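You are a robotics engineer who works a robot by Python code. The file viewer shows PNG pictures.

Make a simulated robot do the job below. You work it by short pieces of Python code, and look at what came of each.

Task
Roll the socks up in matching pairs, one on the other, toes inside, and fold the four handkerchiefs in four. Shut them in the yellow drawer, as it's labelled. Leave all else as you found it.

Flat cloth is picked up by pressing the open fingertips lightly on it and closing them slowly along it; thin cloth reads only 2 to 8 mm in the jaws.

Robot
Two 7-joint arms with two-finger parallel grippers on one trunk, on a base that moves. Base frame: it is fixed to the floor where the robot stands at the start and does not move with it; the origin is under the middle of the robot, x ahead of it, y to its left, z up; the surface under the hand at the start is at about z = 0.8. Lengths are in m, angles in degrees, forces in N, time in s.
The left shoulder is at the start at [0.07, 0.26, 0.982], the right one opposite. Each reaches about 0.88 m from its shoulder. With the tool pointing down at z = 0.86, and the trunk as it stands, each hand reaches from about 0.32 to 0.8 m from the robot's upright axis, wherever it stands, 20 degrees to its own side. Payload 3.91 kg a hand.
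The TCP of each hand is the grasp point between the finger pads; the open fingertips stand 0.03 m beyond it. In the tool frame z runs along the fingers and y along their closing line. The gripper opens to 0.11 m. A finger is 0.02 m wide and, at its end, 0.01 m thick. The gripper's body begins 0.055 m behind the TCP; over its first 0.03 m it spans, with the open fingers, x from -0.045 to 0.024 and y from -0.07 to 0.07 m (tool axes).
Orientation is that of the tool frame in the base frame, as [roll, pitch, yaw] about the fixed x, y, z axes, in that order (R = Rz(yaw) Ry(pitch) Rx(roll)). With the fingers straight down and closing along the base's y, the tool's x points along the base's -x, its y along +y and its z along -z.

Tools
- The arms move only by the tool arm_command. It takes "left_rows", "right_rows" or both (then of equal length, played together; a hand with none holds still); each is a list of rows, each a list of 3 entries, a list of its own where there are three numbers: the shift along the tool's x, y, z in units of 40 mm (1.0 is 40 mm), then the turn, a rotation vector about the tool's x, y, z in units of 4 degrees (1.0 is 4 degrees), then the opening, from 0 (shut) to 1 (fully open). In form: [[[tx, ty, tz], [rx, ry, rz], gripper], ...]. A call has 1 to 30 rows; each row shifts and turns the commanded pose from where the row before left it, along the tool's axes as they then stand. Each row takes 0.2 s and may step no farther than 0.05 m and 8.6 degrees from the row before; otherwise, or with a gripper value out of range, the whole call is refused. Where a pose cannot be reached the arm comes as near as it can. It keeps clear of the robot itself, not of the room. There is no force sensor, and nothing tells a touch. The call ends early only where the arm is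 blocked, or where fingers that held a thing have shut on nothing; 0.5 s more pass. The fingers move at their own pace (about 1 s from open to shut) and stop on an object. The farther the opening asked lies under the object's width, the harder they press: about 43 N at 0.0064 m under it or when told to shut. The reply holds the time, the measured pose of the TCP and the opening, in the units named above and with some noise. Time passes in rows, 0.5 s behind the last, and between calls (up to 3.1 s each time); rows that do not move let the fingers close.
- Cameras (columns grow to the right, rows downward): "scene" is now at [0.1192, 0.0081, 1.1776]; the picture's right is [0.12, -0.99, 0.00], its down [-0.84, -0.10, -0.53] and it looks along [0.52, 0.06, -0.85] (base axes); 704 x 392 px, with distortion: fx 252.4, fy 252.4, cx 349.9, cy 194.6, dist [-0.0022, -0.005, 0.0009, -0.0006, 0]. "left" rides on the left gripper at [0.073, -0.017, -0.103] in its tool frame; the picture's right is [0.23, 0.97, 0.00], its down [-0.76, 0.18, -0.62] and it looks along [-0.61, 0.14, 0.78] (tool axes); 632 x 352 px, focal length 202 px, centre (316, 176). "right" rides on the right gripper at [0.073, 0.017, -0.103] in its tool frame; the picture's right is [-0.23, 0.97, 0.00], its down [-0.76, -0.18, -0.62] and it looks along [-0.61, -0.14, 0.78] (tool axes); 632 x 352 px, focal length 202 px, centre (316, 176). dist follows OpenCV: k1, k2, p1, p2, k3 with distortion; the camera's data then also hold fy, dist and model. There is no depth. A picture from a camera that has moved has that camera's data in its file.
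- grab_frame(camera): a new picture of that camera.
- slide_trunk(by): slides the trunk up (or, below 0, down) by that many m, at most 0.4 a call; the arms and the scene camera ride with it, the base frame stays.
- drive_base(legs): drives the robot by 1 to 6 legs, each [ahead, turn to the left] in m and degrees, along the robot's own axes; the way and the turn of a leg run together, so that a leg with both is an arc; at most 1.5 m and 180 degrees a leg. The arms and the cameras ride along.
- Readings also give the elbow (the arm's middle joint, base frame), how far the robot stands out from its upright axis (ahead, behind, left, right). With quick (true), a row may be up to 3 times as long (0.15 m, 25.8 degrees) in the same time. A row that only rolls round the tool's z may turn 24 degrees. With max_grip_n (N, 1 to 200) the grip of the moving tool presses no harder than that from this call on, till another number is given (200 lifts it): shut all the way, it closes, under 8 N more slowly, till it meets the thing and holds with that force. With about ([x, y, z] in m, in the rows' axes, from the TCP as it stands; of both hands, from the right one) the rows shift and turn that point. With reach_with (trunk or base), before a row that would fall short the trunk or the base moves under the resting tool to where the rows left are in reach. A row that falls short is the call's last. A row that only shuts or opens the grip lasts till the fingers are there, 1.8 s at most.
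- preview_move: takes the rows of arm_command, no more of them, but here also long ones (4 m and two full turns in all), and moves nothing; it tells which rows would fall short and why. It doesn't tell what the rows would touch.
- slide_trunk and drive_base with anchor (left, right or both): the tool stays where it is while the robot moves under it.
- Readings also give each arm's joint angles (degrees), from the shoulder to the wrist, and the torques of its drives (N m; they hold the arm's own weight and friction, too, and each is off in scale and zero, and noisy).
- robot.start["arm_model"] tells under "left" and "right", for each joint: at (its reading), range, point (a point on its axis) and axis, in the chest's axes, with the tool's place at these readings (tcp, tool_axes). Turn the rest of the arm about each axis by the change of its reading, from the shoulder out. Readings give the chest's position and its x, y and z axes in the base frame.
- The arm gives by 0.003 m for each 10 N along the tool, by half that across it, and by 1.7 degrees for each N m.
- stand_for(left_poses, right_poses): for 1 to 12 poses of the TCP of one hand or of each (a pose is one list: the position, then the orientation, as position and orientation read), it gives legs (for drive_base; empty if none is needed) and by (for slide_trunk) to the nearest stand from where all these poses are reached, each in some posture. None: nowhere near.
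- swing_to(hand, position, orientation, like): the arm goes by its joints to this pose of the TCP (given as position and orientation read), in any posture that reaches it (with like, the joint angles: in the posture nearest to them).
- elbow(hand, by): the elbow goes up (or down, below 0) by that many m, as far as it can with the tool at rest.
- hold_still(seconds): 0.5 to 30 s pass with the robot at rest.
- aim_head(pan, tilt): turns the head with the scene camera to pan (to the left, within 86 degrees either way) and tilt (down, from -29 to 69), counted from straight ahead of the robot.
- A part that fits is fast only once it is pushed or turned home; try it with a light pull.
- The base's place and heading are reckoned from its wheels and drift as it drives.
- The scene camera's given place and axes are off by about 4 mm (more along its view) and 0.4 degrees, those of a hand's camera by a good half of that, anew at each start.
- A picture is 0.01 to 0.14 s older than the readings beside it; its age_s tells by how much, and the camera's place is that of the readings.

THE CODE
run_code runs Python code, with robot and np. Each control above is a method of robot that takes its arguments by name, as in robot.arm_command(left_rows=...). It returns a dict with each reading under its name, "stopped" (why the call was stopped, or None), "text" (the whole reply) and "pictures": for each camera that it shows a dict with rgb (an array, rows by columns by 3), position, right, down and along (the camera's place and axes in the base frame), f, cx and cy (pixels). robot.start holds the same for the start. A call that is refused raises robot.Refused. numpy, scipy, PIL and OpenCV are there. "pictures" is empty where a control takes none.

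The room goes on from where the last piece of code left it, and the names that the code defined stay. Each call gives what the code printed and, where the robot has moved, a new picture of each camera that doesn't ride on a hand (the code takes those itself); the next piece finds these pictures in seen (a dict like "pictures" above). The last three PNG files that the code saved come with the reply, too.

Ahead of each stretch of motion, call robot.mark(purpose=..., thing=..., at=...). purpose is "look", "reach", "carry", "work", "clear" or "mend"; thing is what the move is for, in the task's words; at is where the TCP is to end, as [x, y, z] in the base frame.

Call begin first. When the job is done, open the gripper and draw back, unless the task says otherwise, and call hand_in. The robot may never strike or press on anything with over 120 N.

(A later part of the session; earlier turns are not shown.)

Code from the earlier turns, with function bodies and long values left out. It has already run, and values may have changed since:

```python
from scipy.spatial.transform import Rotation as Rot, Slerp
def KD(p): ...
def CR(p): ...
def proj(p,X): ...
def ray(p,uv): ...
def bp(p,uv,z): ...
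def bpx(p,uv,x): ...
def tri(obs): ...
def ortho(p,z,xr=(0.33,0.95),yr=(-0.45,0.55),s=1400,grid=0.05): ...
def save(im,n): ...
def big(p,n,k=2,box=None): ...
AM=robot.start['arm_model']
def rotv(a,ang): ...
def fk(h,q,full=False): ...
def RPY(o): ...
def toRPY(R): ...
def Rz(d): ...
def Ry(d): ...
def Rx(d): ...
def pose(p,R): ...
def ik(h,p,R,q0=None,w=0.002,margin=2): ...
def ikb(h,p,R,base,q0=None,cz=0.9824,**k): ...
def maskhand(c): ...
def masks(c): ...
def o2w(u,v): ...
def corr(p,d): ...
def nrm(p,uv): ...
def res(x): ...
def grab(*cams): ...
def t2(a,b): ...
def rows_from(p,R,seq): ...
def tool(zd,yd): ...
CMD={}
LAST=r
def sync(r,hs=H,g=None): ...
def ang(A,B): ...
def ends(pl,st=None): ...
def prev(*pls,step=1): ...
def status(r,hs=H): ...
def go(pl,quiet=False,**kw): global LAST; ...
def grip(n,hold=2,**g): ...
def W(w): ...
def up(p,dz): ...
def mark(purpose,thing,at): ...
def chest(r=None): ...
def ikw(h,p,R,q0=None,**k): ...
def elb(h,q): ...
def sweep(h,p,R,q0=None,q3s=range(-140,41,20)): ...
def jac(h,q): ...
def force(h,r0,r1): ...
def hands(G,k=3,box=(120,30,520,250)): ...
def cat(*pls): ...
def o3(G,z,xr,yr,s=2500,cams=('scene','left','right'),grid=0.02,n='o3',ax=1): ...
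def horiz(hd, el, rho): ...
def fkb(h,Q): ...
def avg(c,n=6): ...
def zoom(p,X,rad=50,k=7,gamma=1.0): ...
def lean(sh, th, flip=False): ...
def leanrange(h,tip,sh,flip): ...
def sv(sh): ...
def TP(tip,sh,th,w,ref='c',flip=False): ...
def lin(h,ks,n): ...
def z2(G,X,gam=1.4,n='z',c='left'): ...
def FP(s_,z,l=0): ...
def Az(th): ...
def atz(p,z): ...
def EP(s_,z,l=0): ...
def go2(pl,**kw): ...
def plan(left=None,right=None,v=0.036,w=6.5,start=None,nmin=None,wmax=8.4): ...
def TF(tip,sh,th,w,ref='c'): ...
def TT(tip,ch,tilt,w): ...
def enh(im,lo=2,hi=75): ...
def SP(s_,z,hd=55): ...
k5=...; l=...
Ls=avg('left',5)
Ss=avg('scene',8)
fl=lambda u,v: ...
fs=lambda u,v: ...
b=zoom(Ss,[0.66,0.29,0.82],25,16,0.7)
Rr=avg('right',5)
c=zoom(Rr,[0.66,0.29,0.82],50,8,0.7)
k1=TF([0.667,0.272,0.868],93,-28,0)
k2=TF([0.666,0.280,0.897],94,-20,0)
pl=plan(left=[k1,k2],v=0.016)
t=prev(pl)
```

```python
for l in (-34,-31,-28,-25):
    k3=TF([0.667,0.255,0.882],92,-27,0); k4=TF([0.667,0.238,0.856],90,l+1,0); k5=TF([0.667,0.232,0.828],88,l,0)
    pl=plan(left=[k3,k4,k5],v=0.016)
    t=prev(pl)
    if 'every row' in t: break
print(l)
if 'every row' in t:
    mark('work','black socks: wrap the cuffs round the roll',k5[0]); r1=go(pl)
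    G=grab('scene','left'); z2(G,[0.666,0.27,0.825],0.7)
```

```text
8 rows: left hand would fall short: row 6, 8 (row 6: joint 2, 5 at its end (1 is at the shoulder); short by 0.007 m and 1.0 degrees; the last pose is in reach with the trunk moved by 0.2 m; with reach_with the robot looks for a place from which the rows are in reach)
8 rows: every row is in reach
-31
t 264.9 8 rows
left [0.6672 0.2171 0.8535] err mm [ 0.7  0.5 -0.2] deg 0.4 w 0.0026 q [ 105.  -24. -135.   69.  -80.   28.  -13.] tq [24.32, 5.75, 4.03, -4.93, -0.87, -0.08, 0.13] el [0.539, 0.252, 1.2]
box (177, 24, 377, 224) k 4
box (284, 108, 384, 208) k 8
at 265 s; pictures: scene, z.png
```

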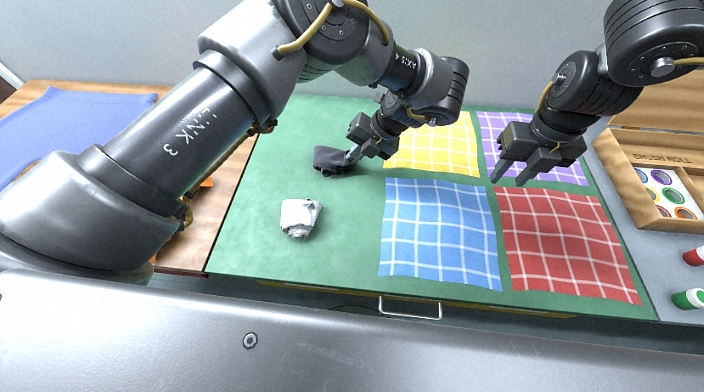

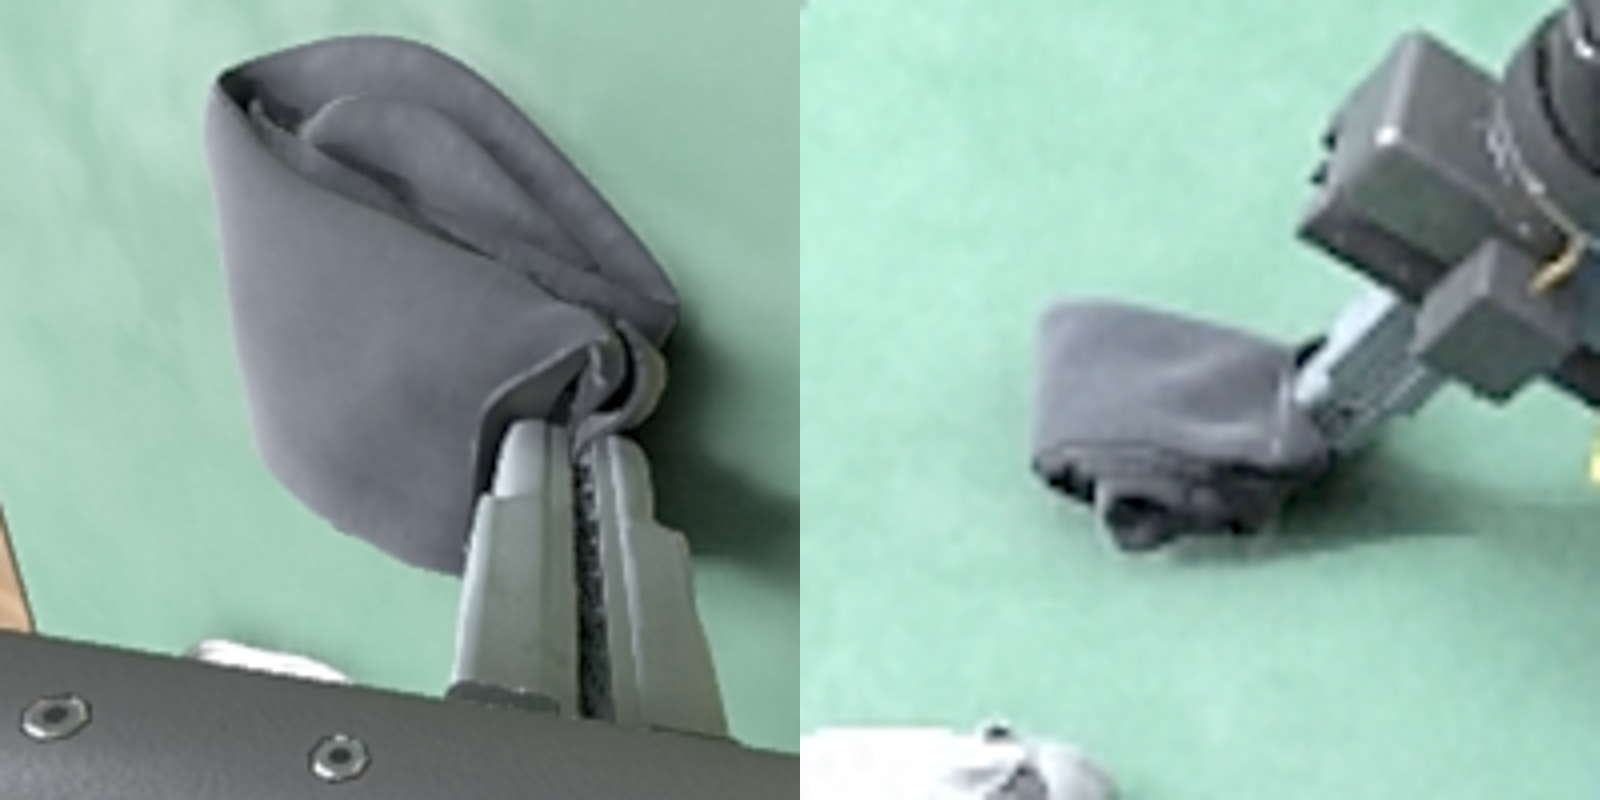

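```python
Ls=avg('left',5); Ss=avg('scene',8)
fl=lambda u,v:(177+u/4-.5,24+v/4-.5); fs=lambda u,v:(284+(u-800)/8-.5,108+v/8-.5)
print('front top far',tri([(Ls,fl(215,82)),(Ss,fs(1045,305))]))
print('front top near',tri([(Ls,fl(262,460)),(Ss,fs(1035,455))]))
for z in (0.803,0.81,0.82): print(z,bp(Ls,fl(678,305),z).round(3),bp(Ss,fs(1262,528),z).round(3),bp(Ss,fs(1130,548),z).round(3))
b=zoom(Ss,[0.66,0.27,0.82],25,16,0.7); c=zoom(Ls,[0.67,0.25,0.82],66,6,0.7)
save(np.hstack([enh(b,1,60)[:792],enh(c,1,70)]),'z')
```

```text
front top far (array([0.7091, 0.3357, 0.8138]), [1.8723828600067192, 0.4816195279014942])
front top near (array([0.6345, 0.3162, 0.8257]), [5.027172692823133, 1.8458449108810395])
0.803 [0.697 0.226 0.803] [0.638 0.248 0.803] [0.623 0.289 0.803]
0.81 [0.699 0.224 0.81 ] [0.633 0.247 0.81 ] [0.618 0.287 0.81 ]
0.82 [0.702 0.221 0.82 ] [0.626 0.245 0.82 ] [0.612 0.284 0.82 ]
box (309, 136, 359, 186) k 16
box (235, 61, 367, 193) k 6
at 266 s; pictures: z.png
```

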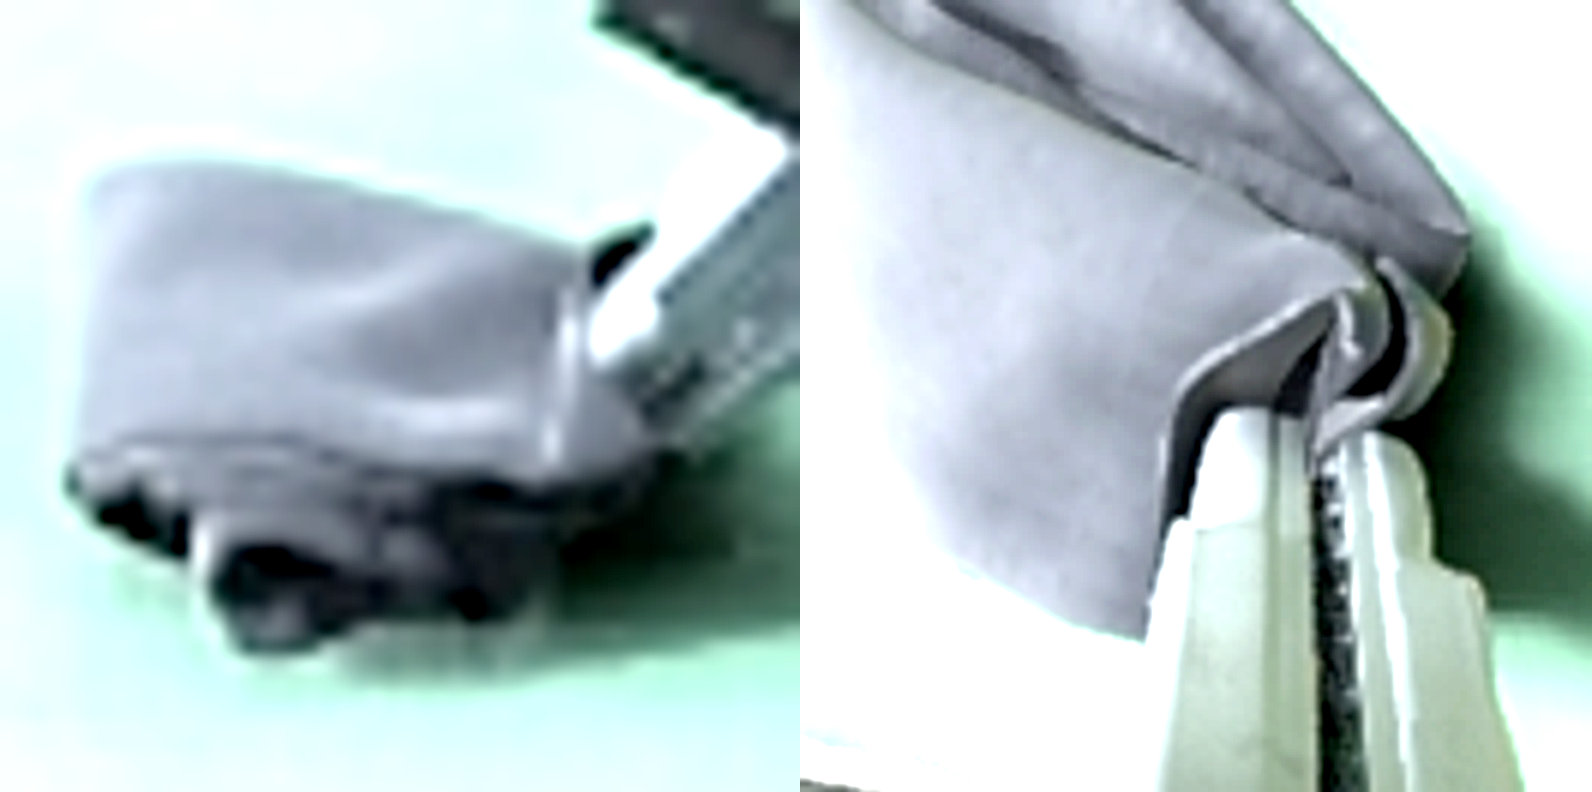

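```python
k1=TF([0.667,0.228,0.813],88,-29,0)
k2=TF([0.667,0.230,0.814],88,-12,0.016,'B')
k3=TF([0.667,0.230,0.815],88,2,0.032,'B')
k4=TF([0.667,0.226,0.850],88,2,0.04,'B')
pa=plan(left=[k1],v=0.016); pb=plan(left=[k2,k3,k4],v=0.016,start=ends(pa))
t=prev(pa,pb)
if 'every row' in t:
    mark('work','black socks: wrap the cuffs round the roll',k1[0]); r1=go(pa)
    mark('clear','black socks',k4[0]); r1=go(pb)
    G=grab('scene','left'); z2(G,[0.666,0.27,0.825],0.7)
```

```text
12 rows: every row is in reach
t 267.2 3 rows
left [0.6667 0.2138 0.839 ] err mm [ 0.2  0.3 -0.2] deg 0.5 w 0.0026 q [ 104.  -23. -134.   70.  -78.   25.  -11.] tq [23.55, 5.03, 4.52, -4.72, -0.77, -0.2, 0.13] el [0.542, 0.257, 1.192]
t 269.9 9 rows
left [0.666  0.2071 0.8807] err mm [-0.3  0.   0. ] deg 0.1 w 0.0406 q [ 107.    3. -116.   91.  -62.   17.   -7.] tq [24.71, 3.38, 8.78, -4.65, -0.09, 0.12, 0.06] el [0.565, 0.417, 1.232]
box (134, 14, 334, 214) k 4
box (284, 108, 384, 208) k 8
at 270 s; pictures: scene, z.png
```

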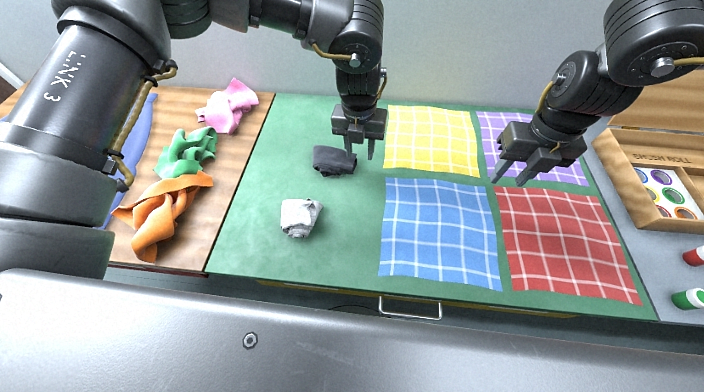

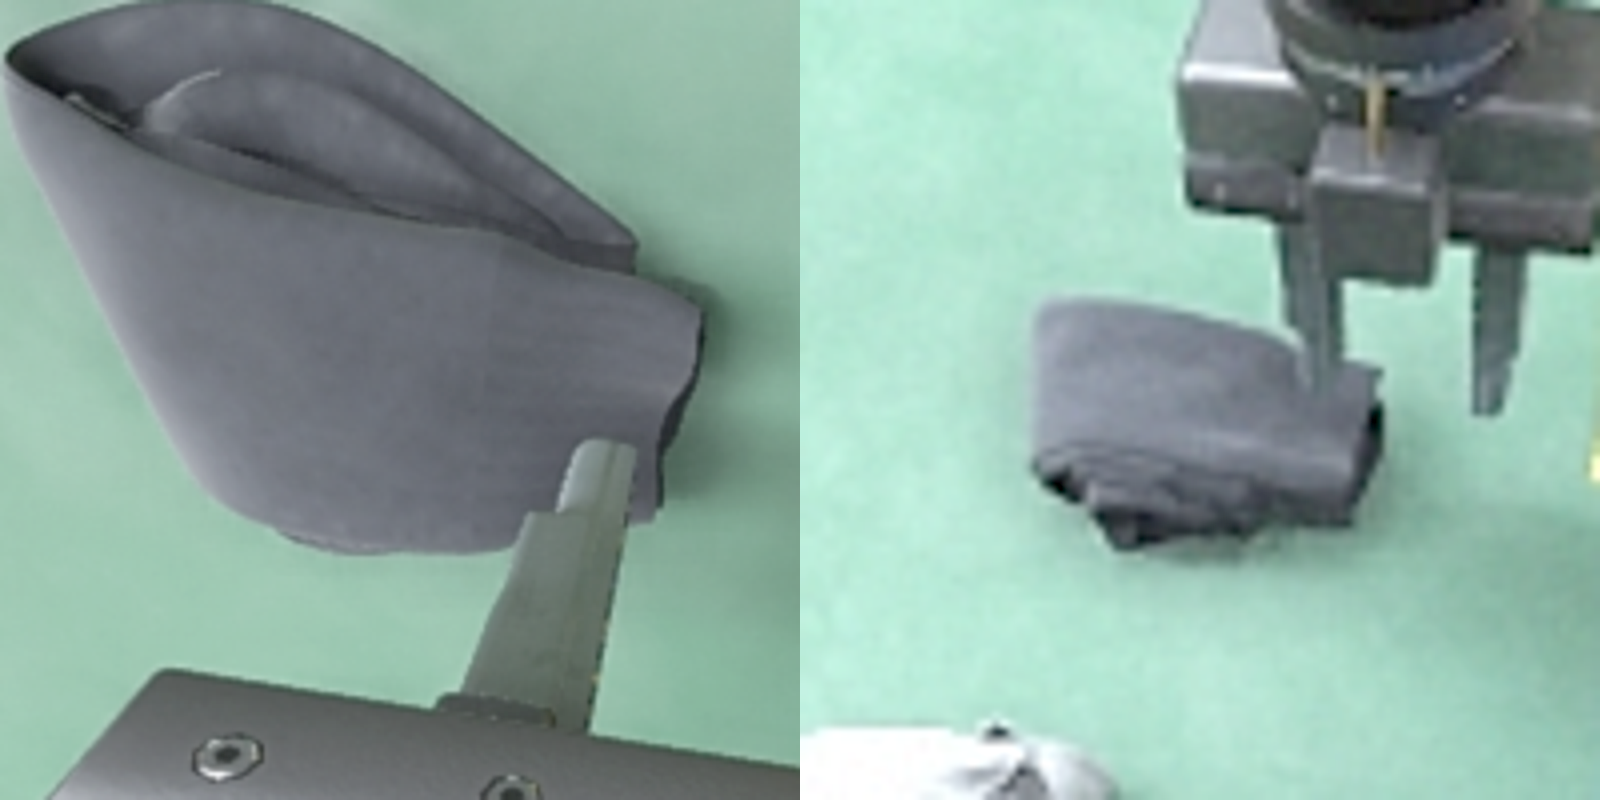

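```python
Ls=avg('left',5); Ss=avg('scene',8)
fl=lambda u,v:(134+u/4-.5,14+v/4-.5); fs=lambda u,v:(284+(u-800)/8-.5,108+v/8-.5)
print('cuff far',tri([(Ls,fl(698,312)),(Ss,fs(1382,372))]))
print('cuff near',tri([(Ls,fl(655,520)),(Ss,fs(1350,482))]))
print('front far',tri([(Ls,fl(8,58)),(Ss,fs(1045,302))]))
o3({'left':Ls,'scene':Ss},0.814,(0.58,0.75),(0.18,0.37),s=3600,cams=('scene','left'),grid=0.01)
```

```text
cuff far (array([0.6929, 0.2165, 0.8221]), [2.449142280273223, 0.72290380556241])
cuff near (array([0.6463, 0.2189, 0.8225]), [2.6173186034286835, 0.9423976685018916])
front far (array([0.7101, 0.3354, 0.8141]), [3.856826317291334, 0.6788811136684253])
at 270 s; pictures: o3.png
```

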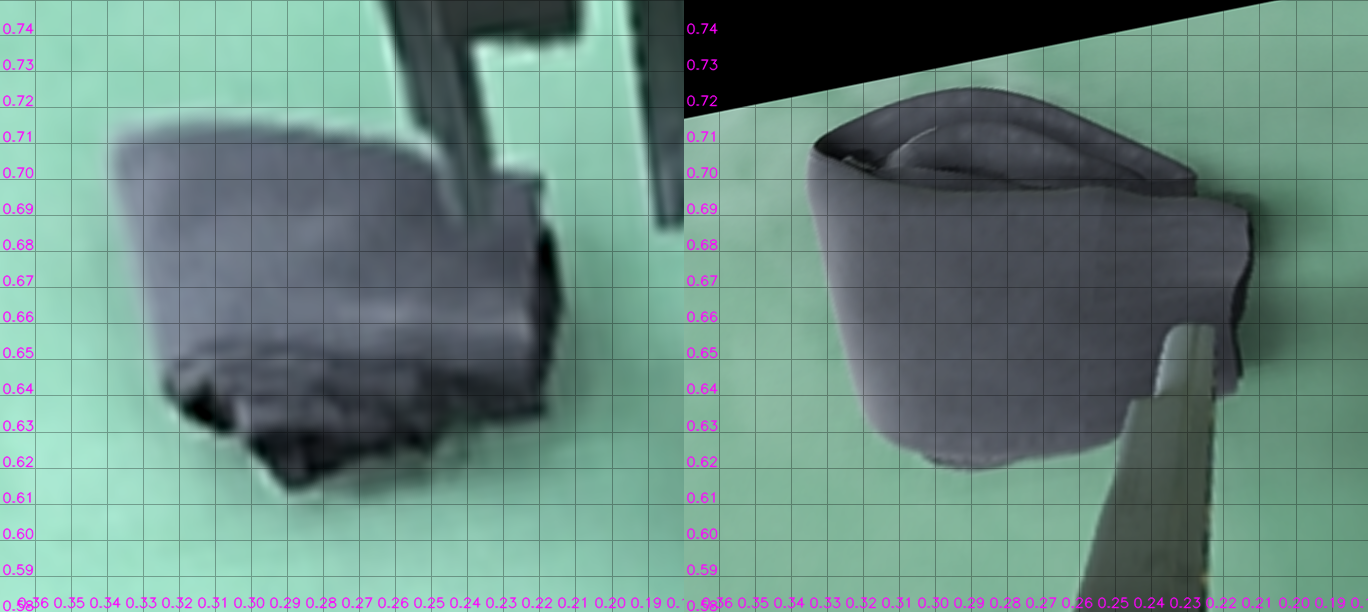

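```python
xc=0.665
k1=TF([xc,0.226,0.850],92,0,0.085,'A'); k2=TF([xc,0.226,0.838],92,0,0.11,'A'); k3=TF([xc,0.226,0.803],92,0,0.11,'A')
pa=plan(left=[k1,k2,k3],v=0.016,nmin=[2,2.5,3])
k4=TF([xc,0.281,0.803],92,0,0.052)
t=prev(pa)
if 'every row' in t:
    mark('reach','black sock roll',k3[0]); r1=go(pa)
    G=grab('scene','left'); z2(G,[0.666,0.27,0.815],0.7)
```

```text
11 rows: every row is in reach
t 272.4 11 rows
left [0.6638 0.2805 0.8339] err mm [ 0.7 -0.5  0.9] deg 0.4 w 0.1096 q [ 104.   11. -121.   95.  -60.   11.   -8.] tq [23.27, 3.03, 8.26, -3.55, -0.17, -0.12, 0.11] el [0.566, 0.468, 1.207]
box (228, 50, 428, 250) k 4
box (284, 110, 384, 210) k 8
at 273 s; pictures: scene, z.png
```

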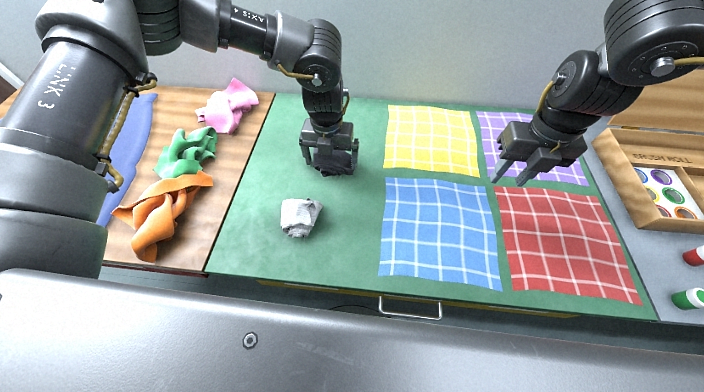

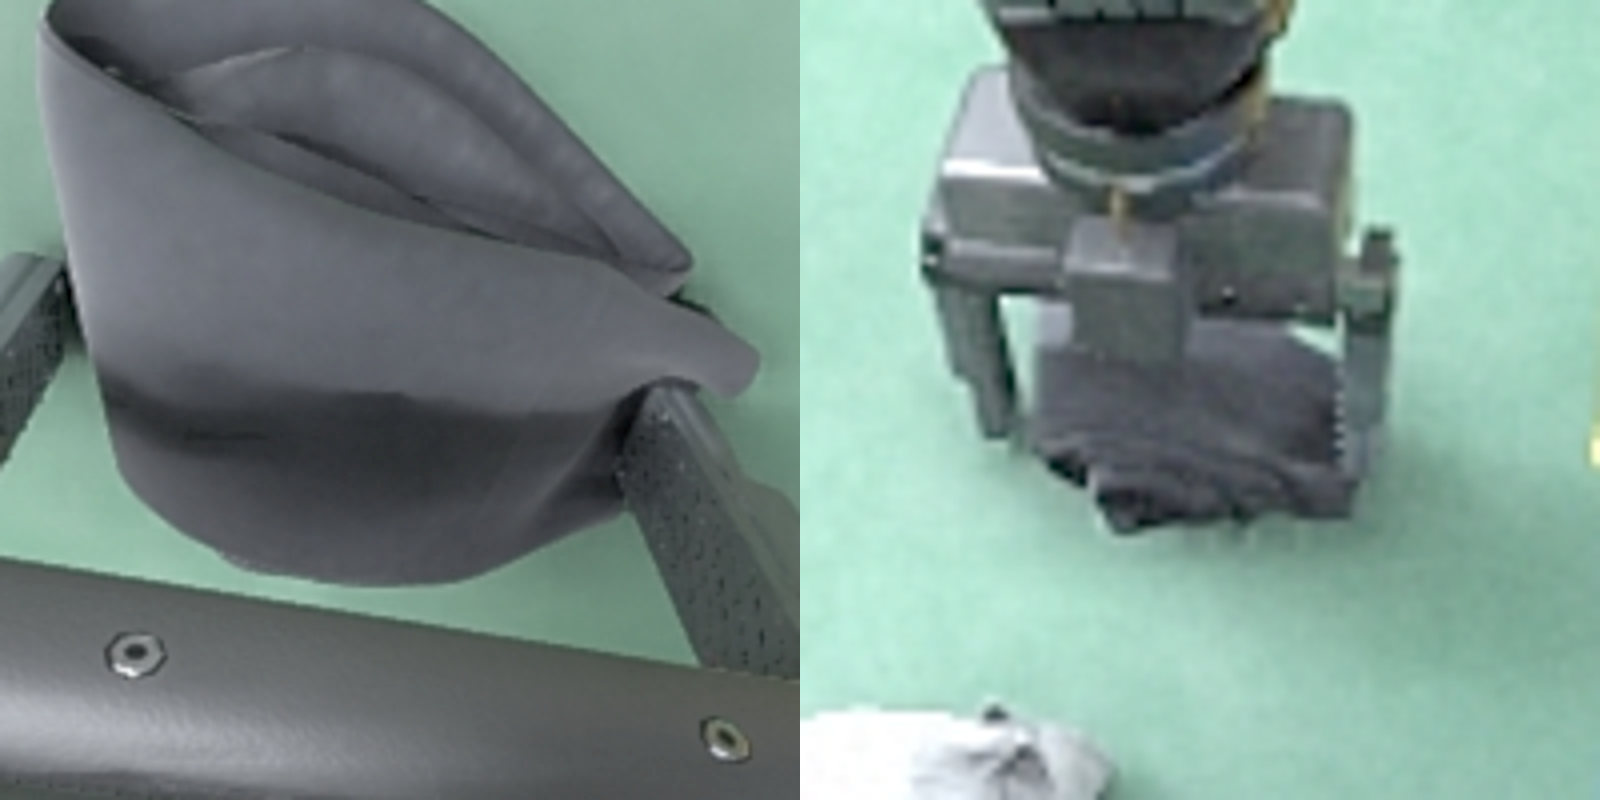

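```python
k4=TF([xc,0.272,0.8035],92,0,0.052)
pl=lin('left',[k4,k4],[8,1])
mark('work','black sock roll: grip it',k4[0]); r1=go(pl)
G=grab('scene','left'); z2(G,[0.666,0.27,0.82],0.7)
```

```text
t 274.4 9 rows
left [0.6652 0.2723 0.8346] err mm [0.2 0.3 1.1] deg 0.2 w 0.0495 q [ 104.   10. -121.   94.  -61.   11.   -7.] tq [24.23, 2.32, 8.8, -3.65, -0.17, 0.01, 0.12] el [0.567, 0.462, 1.206]
box (216, 53, 416, 253) k 4
box (284, 109, 384, 209) k 8
at 275 s; pictures: scene, z.png
```

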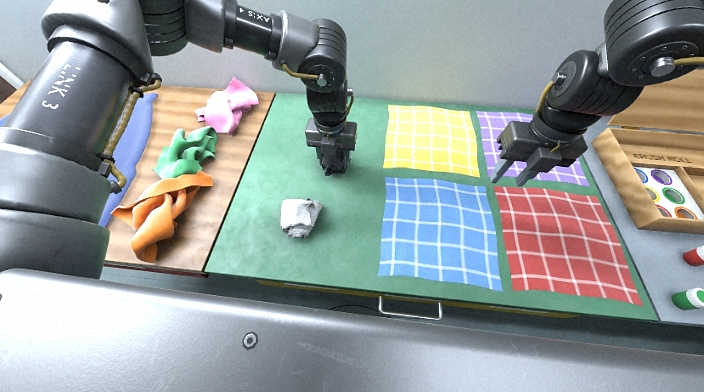

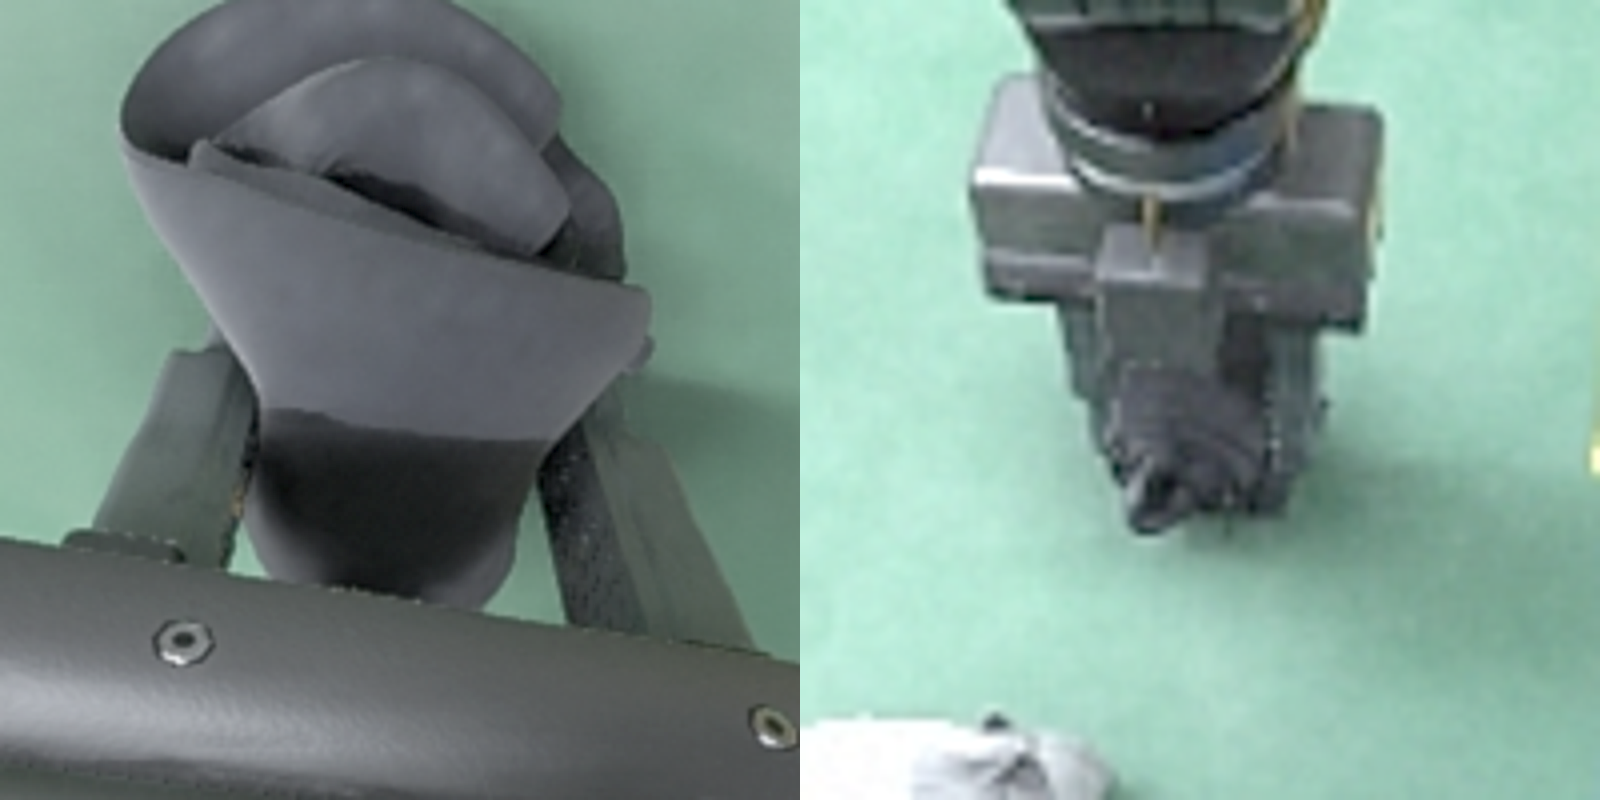

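```python
k0=TF([xc,0.272,0.8035],92,0,0.038)
k1=TF([0.655,0.258,0.828],92,0,0.038); k2=TF([0.59,0.212,0.838],92,0,0.038); k3=TF([0.49,0.203,0.828],92,0,0.038); k4=TF([0.475,0.203,0.8045],92,0,0.038)
pa=cat(lin('left',[k0],[2]),plan(left=[k1,k2,k3,k4],v=0.026,start={'left':k0,'right':CMD['right']}))
t=prev(pa)
if 'every row' in t:
    mark('carry','black sock roll',k4[0]); r1=go(pa)
    G=grab('scene','left'); z2(G,[0.475,0.203,0.82],0.7)
```

```text
13 rows: every row is in reach
t 278.5 13 rows
left [0.4754 0.2032 0.8351] err mm [0.4 0.2 0.6] deg 0.5 w 0.0363 q [ 103.   -1. -112.  128.  -65.   -3.   35.] tq [19.72, 3.88, 8.14, -2.11, -0.09, 0.38, 0.08] el [0.571, 0.389, 1.204]
box (213, 53, 413, 253) k 4
box (297, 181, 397, 281) k 8
at 279 s; pictures: scene, z.png
```

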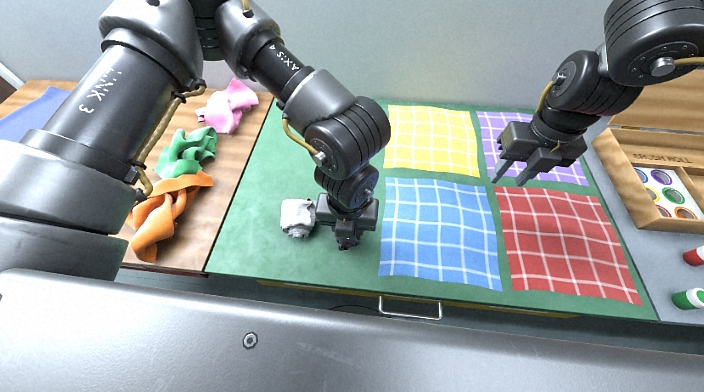

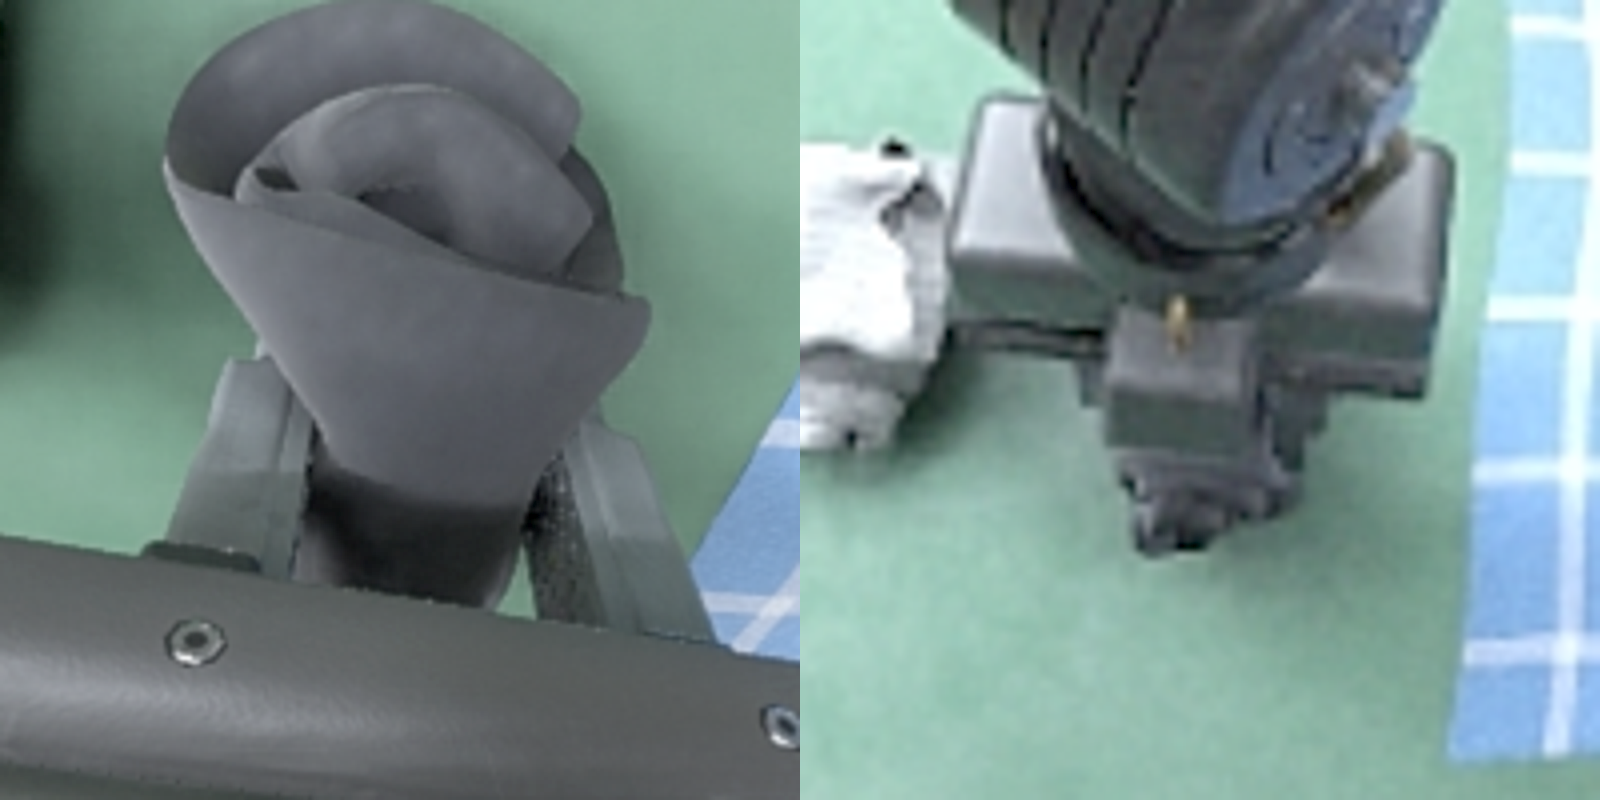

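```python
k1=TF([0.475,0.203,0.808],92,0,0.06); k2=TF([0.475,0.203,0.810],92,0,0.098); k3=TF([0.478,0.203,0.885],92,0,0.10)
pl=lin('left',[k1,k2,k3],[4,5,4])
mark('clear','black sock roll',k3[0]); r1=go(pl)
G=grab('scene','left'); z2(G,[0.475,0.203,0.82],0.7)
```

```text
t 282.5 13 rows
left [0.4779 0.2035 0.9159] err mm [-0.1  0.5  0.9] deg 0.3 w 0.0983 q [ 113.    2. -105.  131.  -65.    9.   37.] tq [18.58, 4.14, 8.08, -3.65, -0.2, 0.13, 0.15] el [0.55, 0.407, 1.277]
box (213, 12, 413, 212) k 4
box (297, 181, 397, 281) k 8
at 282 s; pictures: scene, z.png
```

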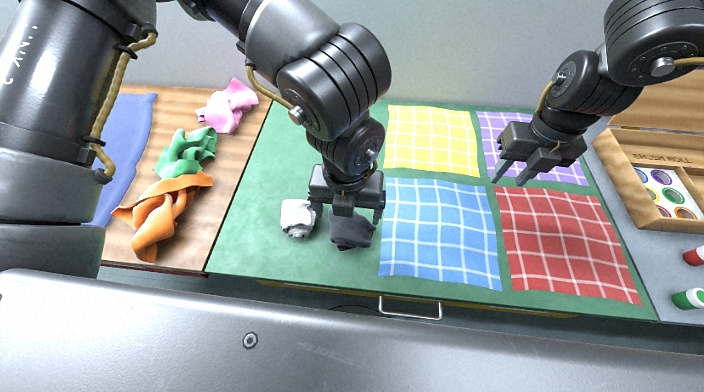

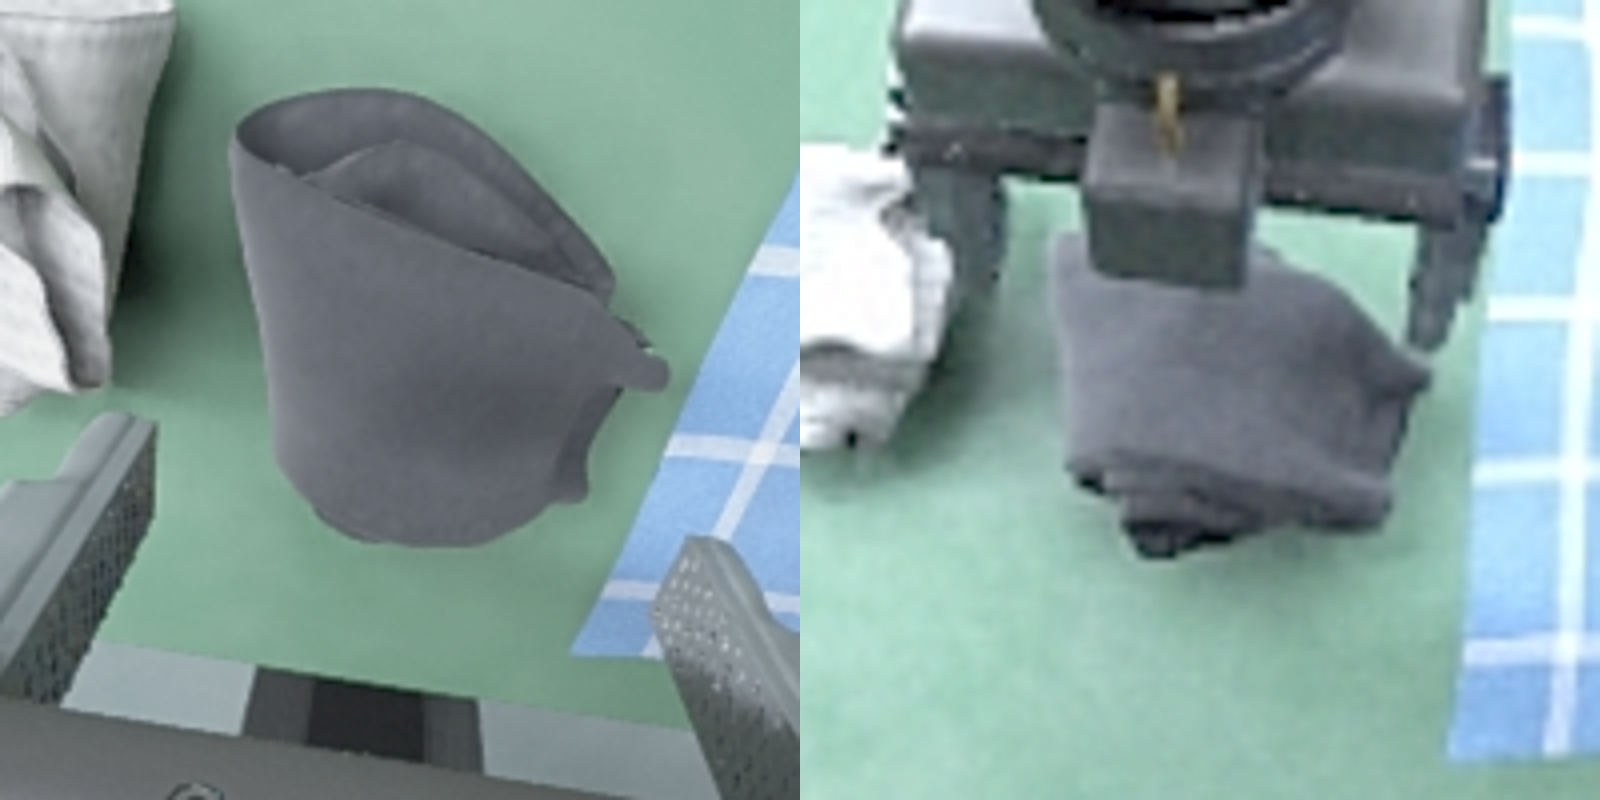

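```python
print(AM['left']['range'],AM['right']['range'])
def okp(h,pose,base,cz,q0=None):
    q0=q0 if q0 is not None else [108,10,-118,100,-62,10,-80 if h=='left' else 80]
    best=None
    for q7 in (q0[6],-q0[6]):
        q=list(q0); q[6]=q7
        s=ikb(h,pose[0],pose[1],base,q,cz,margin=3)
        if best is None or s[1]+s[2]*.01<best[1]+best[2]*.01: best=s
        if s[1]<1e-3 and s[2]<.3: return s[0]
    return None
def HP(h,tip,th,w=0.03,sh=3,ref='c'): return TP(tip,sh,th,w,ref,h=='right')
for cz in (1.133,1.2):
  for base in [(0.0,0,3),(0.06,0,3),(0.12,0,3),(0.06,-0.12,3),(0.12,-0.12,3),(0.141,0.141,3),(0.141,0.141,-15)]:
    out=[]
    for x,ths in ((0.41,(-30,-15,0,15)),(0.655,(-15,0,15,30)),(0.69,(-15,0,15,30))):
        s=''
        for th in ths:
            s+=''.join(c if okp(h,HP(h,[x,y,0.802],th),base,cz) is not None else '-' for h,y,c in (('left',0.12,'L'),('right',-0.10,'R')))+' '
        out.append(s)
    print(cz,base,' | '.join(out))
```

```text
[[-66.0, 170.0], [-23.0, 147.0], [-147.0, 147.0], [2.0, 144.0], [-84.0, 84.0], [-115.0, 115.0], [-172.0, 172.0]] [[-66.0, 170.0], [-23.0, 147.0], [-147.0, 147.0], [2.0, 144.0], [-84.0, 84.0], [-115.0, 115.0], [-172.0, 172.0]]
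1.133 (0.0, 0, 3) LR LR LR LR  | LR LR -- --  | LR -R -- -- 
1.133 (0.06, 0, 3) -- L- LR LR  | LR LR LR --  | LR LR -- -- 
1.133 (0.12, 0, 3) -- -- L- LR  | LR LR LR -R  | LR LR LR -- 
1.133 (0.06, -0.12, 3) -- -R LR LR  | LR LR L- --  | LR LR -- -- 
1.133 (0.12, -0.12, 3) -- -- -R LR  | LR LR LR L-  | LR LR LR -- 
1.133 (0.141, 0.141, 3) -- -- L- L-  | LR LR LR -R  | LR LR -R -R 
1.133 (0.141, 0.141, -15) -- -- L- LR  | LR LR LR L-  | LR LR LR L- 
1.2 (0.0, 0, 3) LR LR LR LR  | LR LR -- --  | LR -R -- -- 
1.2 (0.06, 0, 3) -R LR LR LR  | LR LR LR --  | LR LR -- -- 
1.2 (0.12, 0, 3) -- -- LR LR  | LR LR LR -R  | LR LR LR -- 
1.2 (0.06, -0.12, 3) -- LR LR LR  | LR LR L- --  | LR LR -- -- 
1.2 (0.12, -0.12, 3) -- -- -R LR  | LR LR LR --  | LR LR LR -- 
1.2 (0.141, 0.141, 3) -- -- L- LR  | LR LR LR -R  | LR LR -R -R 
1.2 (0.141, 0.141, -15) -- -- LR LR  | LR LR LR L-  | LR LR LR L-
at 282 s; pictures: none, as the robot has not moved
```

```python
def simlegs(b,legs):
    x,y,a=b; a=np.radians(a)
    for L,t in legs:
        t=np.radians(t)
        if abs(t)<1e-6: x+=L*np.cos(a); y+=L*np.sin(a)
        else: x+=L/t*(np.sin(a+t)-np.sin(a)); y-=L/t*(np.cos(a+t)-np.cos(a))
        a+=t
    return np.array([x,y,np.degrees(a)])
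from scipy.optimize import fsolve
b0=LAST['robot x, y, heading']
f=lambda v:simlegs(b0,[[-0.03,v[0]],[v[1],0],[0,2.5-b0[2]-v[0]]])[:2]-[0.04,-0.128]
v=fsolve(f,[70,-0.25]); legs=[[-0.03,float(v[0])],[float(v[1]),0],[0,float(2.5-b0[2]-v[0])]]; print(legs,simlegs(b0,legs))
mark('reach','blue handkerchief',[0.64,0.12,0.9])
r=robot.slide_trunk(by=0.06); print(r['stopped'])
r=robot.drive_base(legs=legs); LAST=r; print(r['stopped'],r['robot x, y, heading'],r['chest position'],r['time']); sync(r); status(r)
r=robot.aim_head(pan=0,tilt=52); LAST=r; sync(r)
```

```text
[[-0.03, 69.48212767035541], [-0.26369415495610626, 0], [0, -70.0821276703554]] [ 0.04  -0.128  2.5  ]
None
None [0.0367, -0.1217, 2.8] [0.036, -0.1214, 1.1928] 292.2
left [ 0.3725 -0.0609  0.9751] err mm [0. 0. 0.] deg 0.0 w 0.0983 q [ 113.    2. -105.  131.  -64.    9.   37.] tq [19.29, 4.52, 8.25, -3.48, -0.19, 0.16, 0.12] el [0.444, 0.143, 1.336]
right [ 0.4939 -0.3645  0.999 ] err mm [0. 0. 0.] deg 0.0 w 0.0389 q [ 122.   38. -122.  124.  -67.   14.   -4.] tq [16.69, -3.05, 6.45, -2.63, 0.08, 0.01, -0.03] el [0.406, -0.573, 1.3451]
at 293 s; pictures: scene
```

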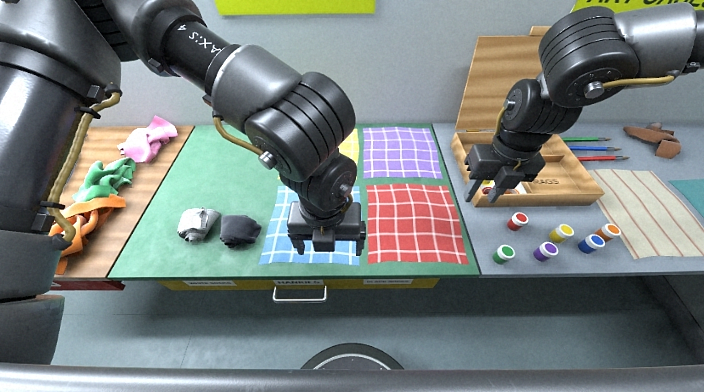

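```python
G={c:avg(c,4) for c in ('scene','left','right')}
o3(G,0.798,(0.34,1.0),(-0.56,0.22),s=1000,cams=('scene',),grid=0.05,n='o1')
o3(G,0.798,(0.34,0.80),(-0.56,0.22),s=1000,cams=('left','right'),grid=0.05,n='o2')
save(np.vstack([G['left']['rgb'],G['right']['rgb']]),'hands')
```

```text
at 293 s; pictures: o1.png, o2.png, hands.png
```

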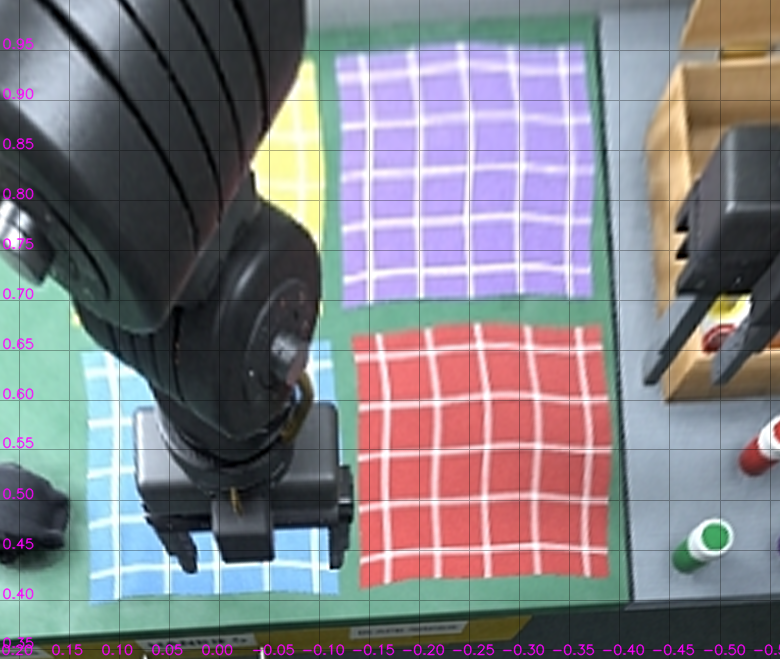

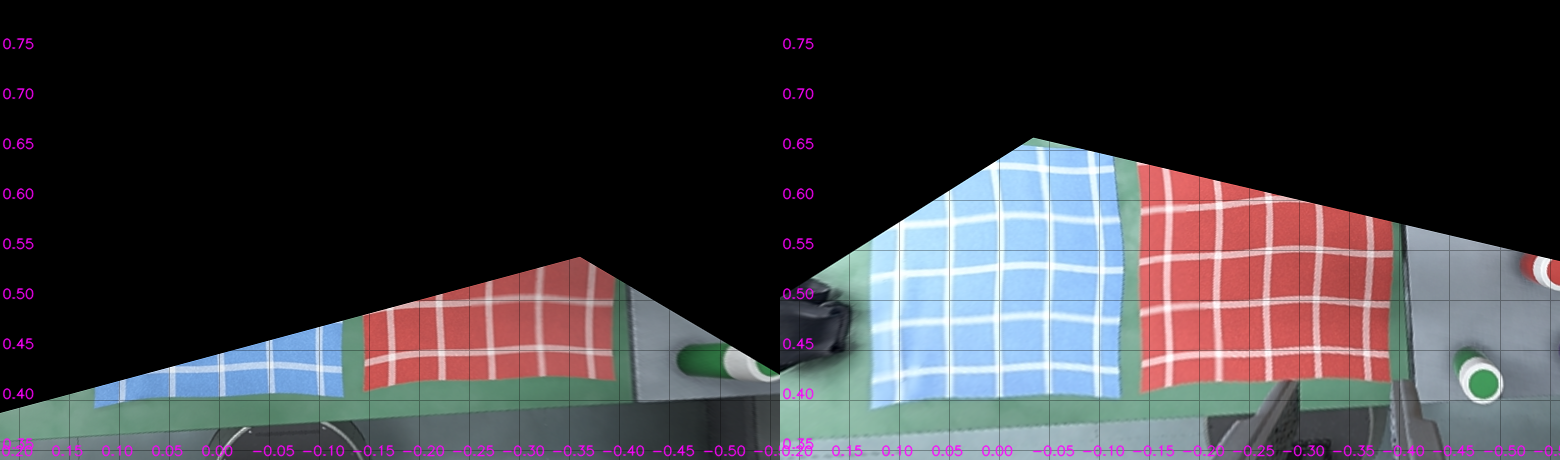

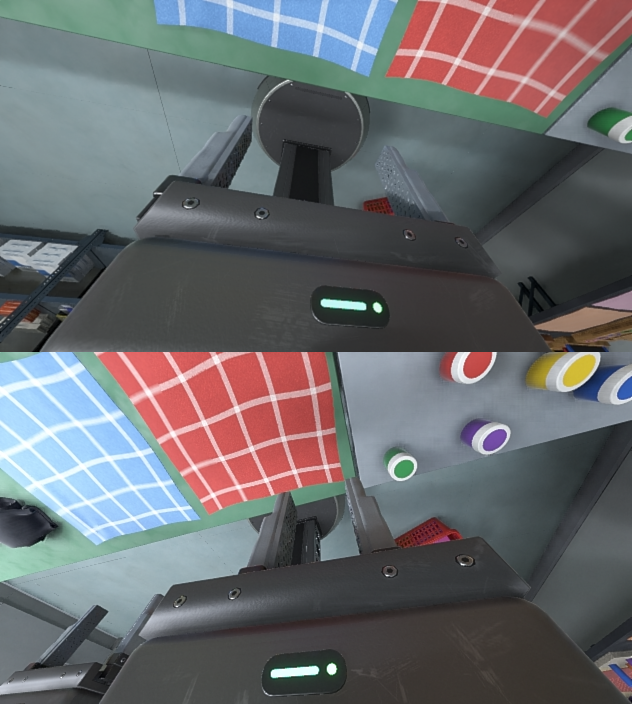

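```python
SH=2.3
def HP(h,tip,th,w=0.028,ref='c',sh=None): return TP(tip,SH if sh is None else sh,th,w,ref,h=='right')
def midR(Ra,Rb,f): return Slerp([0,1],Rot.from_matrix([Ra,Rb]))(f).as_matrix()
cL=np.array([0.648,0.119,0]); cR=np.array([0.657,-0.094,0]); ex=sv(SH); ey=sv(SH+90)
ks={}
for h,c in (('left',cL),('right',cR)):
    k2=HP(h,c-0.020*ex+[0,0,0.822],0,0.027,'A')
    p0,R0,g0=CMD[h]
    k1=(p0+(k2[0]-p0)*0.7+[0,0,0.025],midR(R0,k2[1],0.8),W(0.035))
    ks[h]=[k1,k2]
pl=plan(**ks)
t=prev(pl)
if 'every row' in t:
    mark('reach','blue handkerchief, far corners',ks['left'][-1][0]); r0=go(pl)
    G={c:avg(c,3) for c in ('scene','left','right')}
    hands(G); o3(G,0.7985,(0.58,0.72),(-0.16,0.18),s=3500,cams=('left','right'),grid=0.01,ax=0)
```

```text
16 rows: every row is in reach
t 296.9 16 rows
left [0.6418 0.119  0.8519] err mm [ 0.3  0.3 -0.1] deg 0.4 w 0.0274 q [  95.   16. -121.   70.  -63.   14.   56.] tq [28.58, 2.44, 8.72, -3.93, -0.17, -0.01, 0.11] el [0.459, 0.241, 1.212]
right [ 0.6502 -0.0937  0.8516] err mm [-0.3  0.6 -0.4] deg 0.3 w 0.0271 q [  91.  -14. -122.   44.  -67.   23.   63.] tq [23.77, -0.33, 3.78, -3.63, 0.07, 0.01, 0.01] el [0.474, -0.246, 1.186]
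at 297 s; pictures: scene, hands.png, o3.png
```

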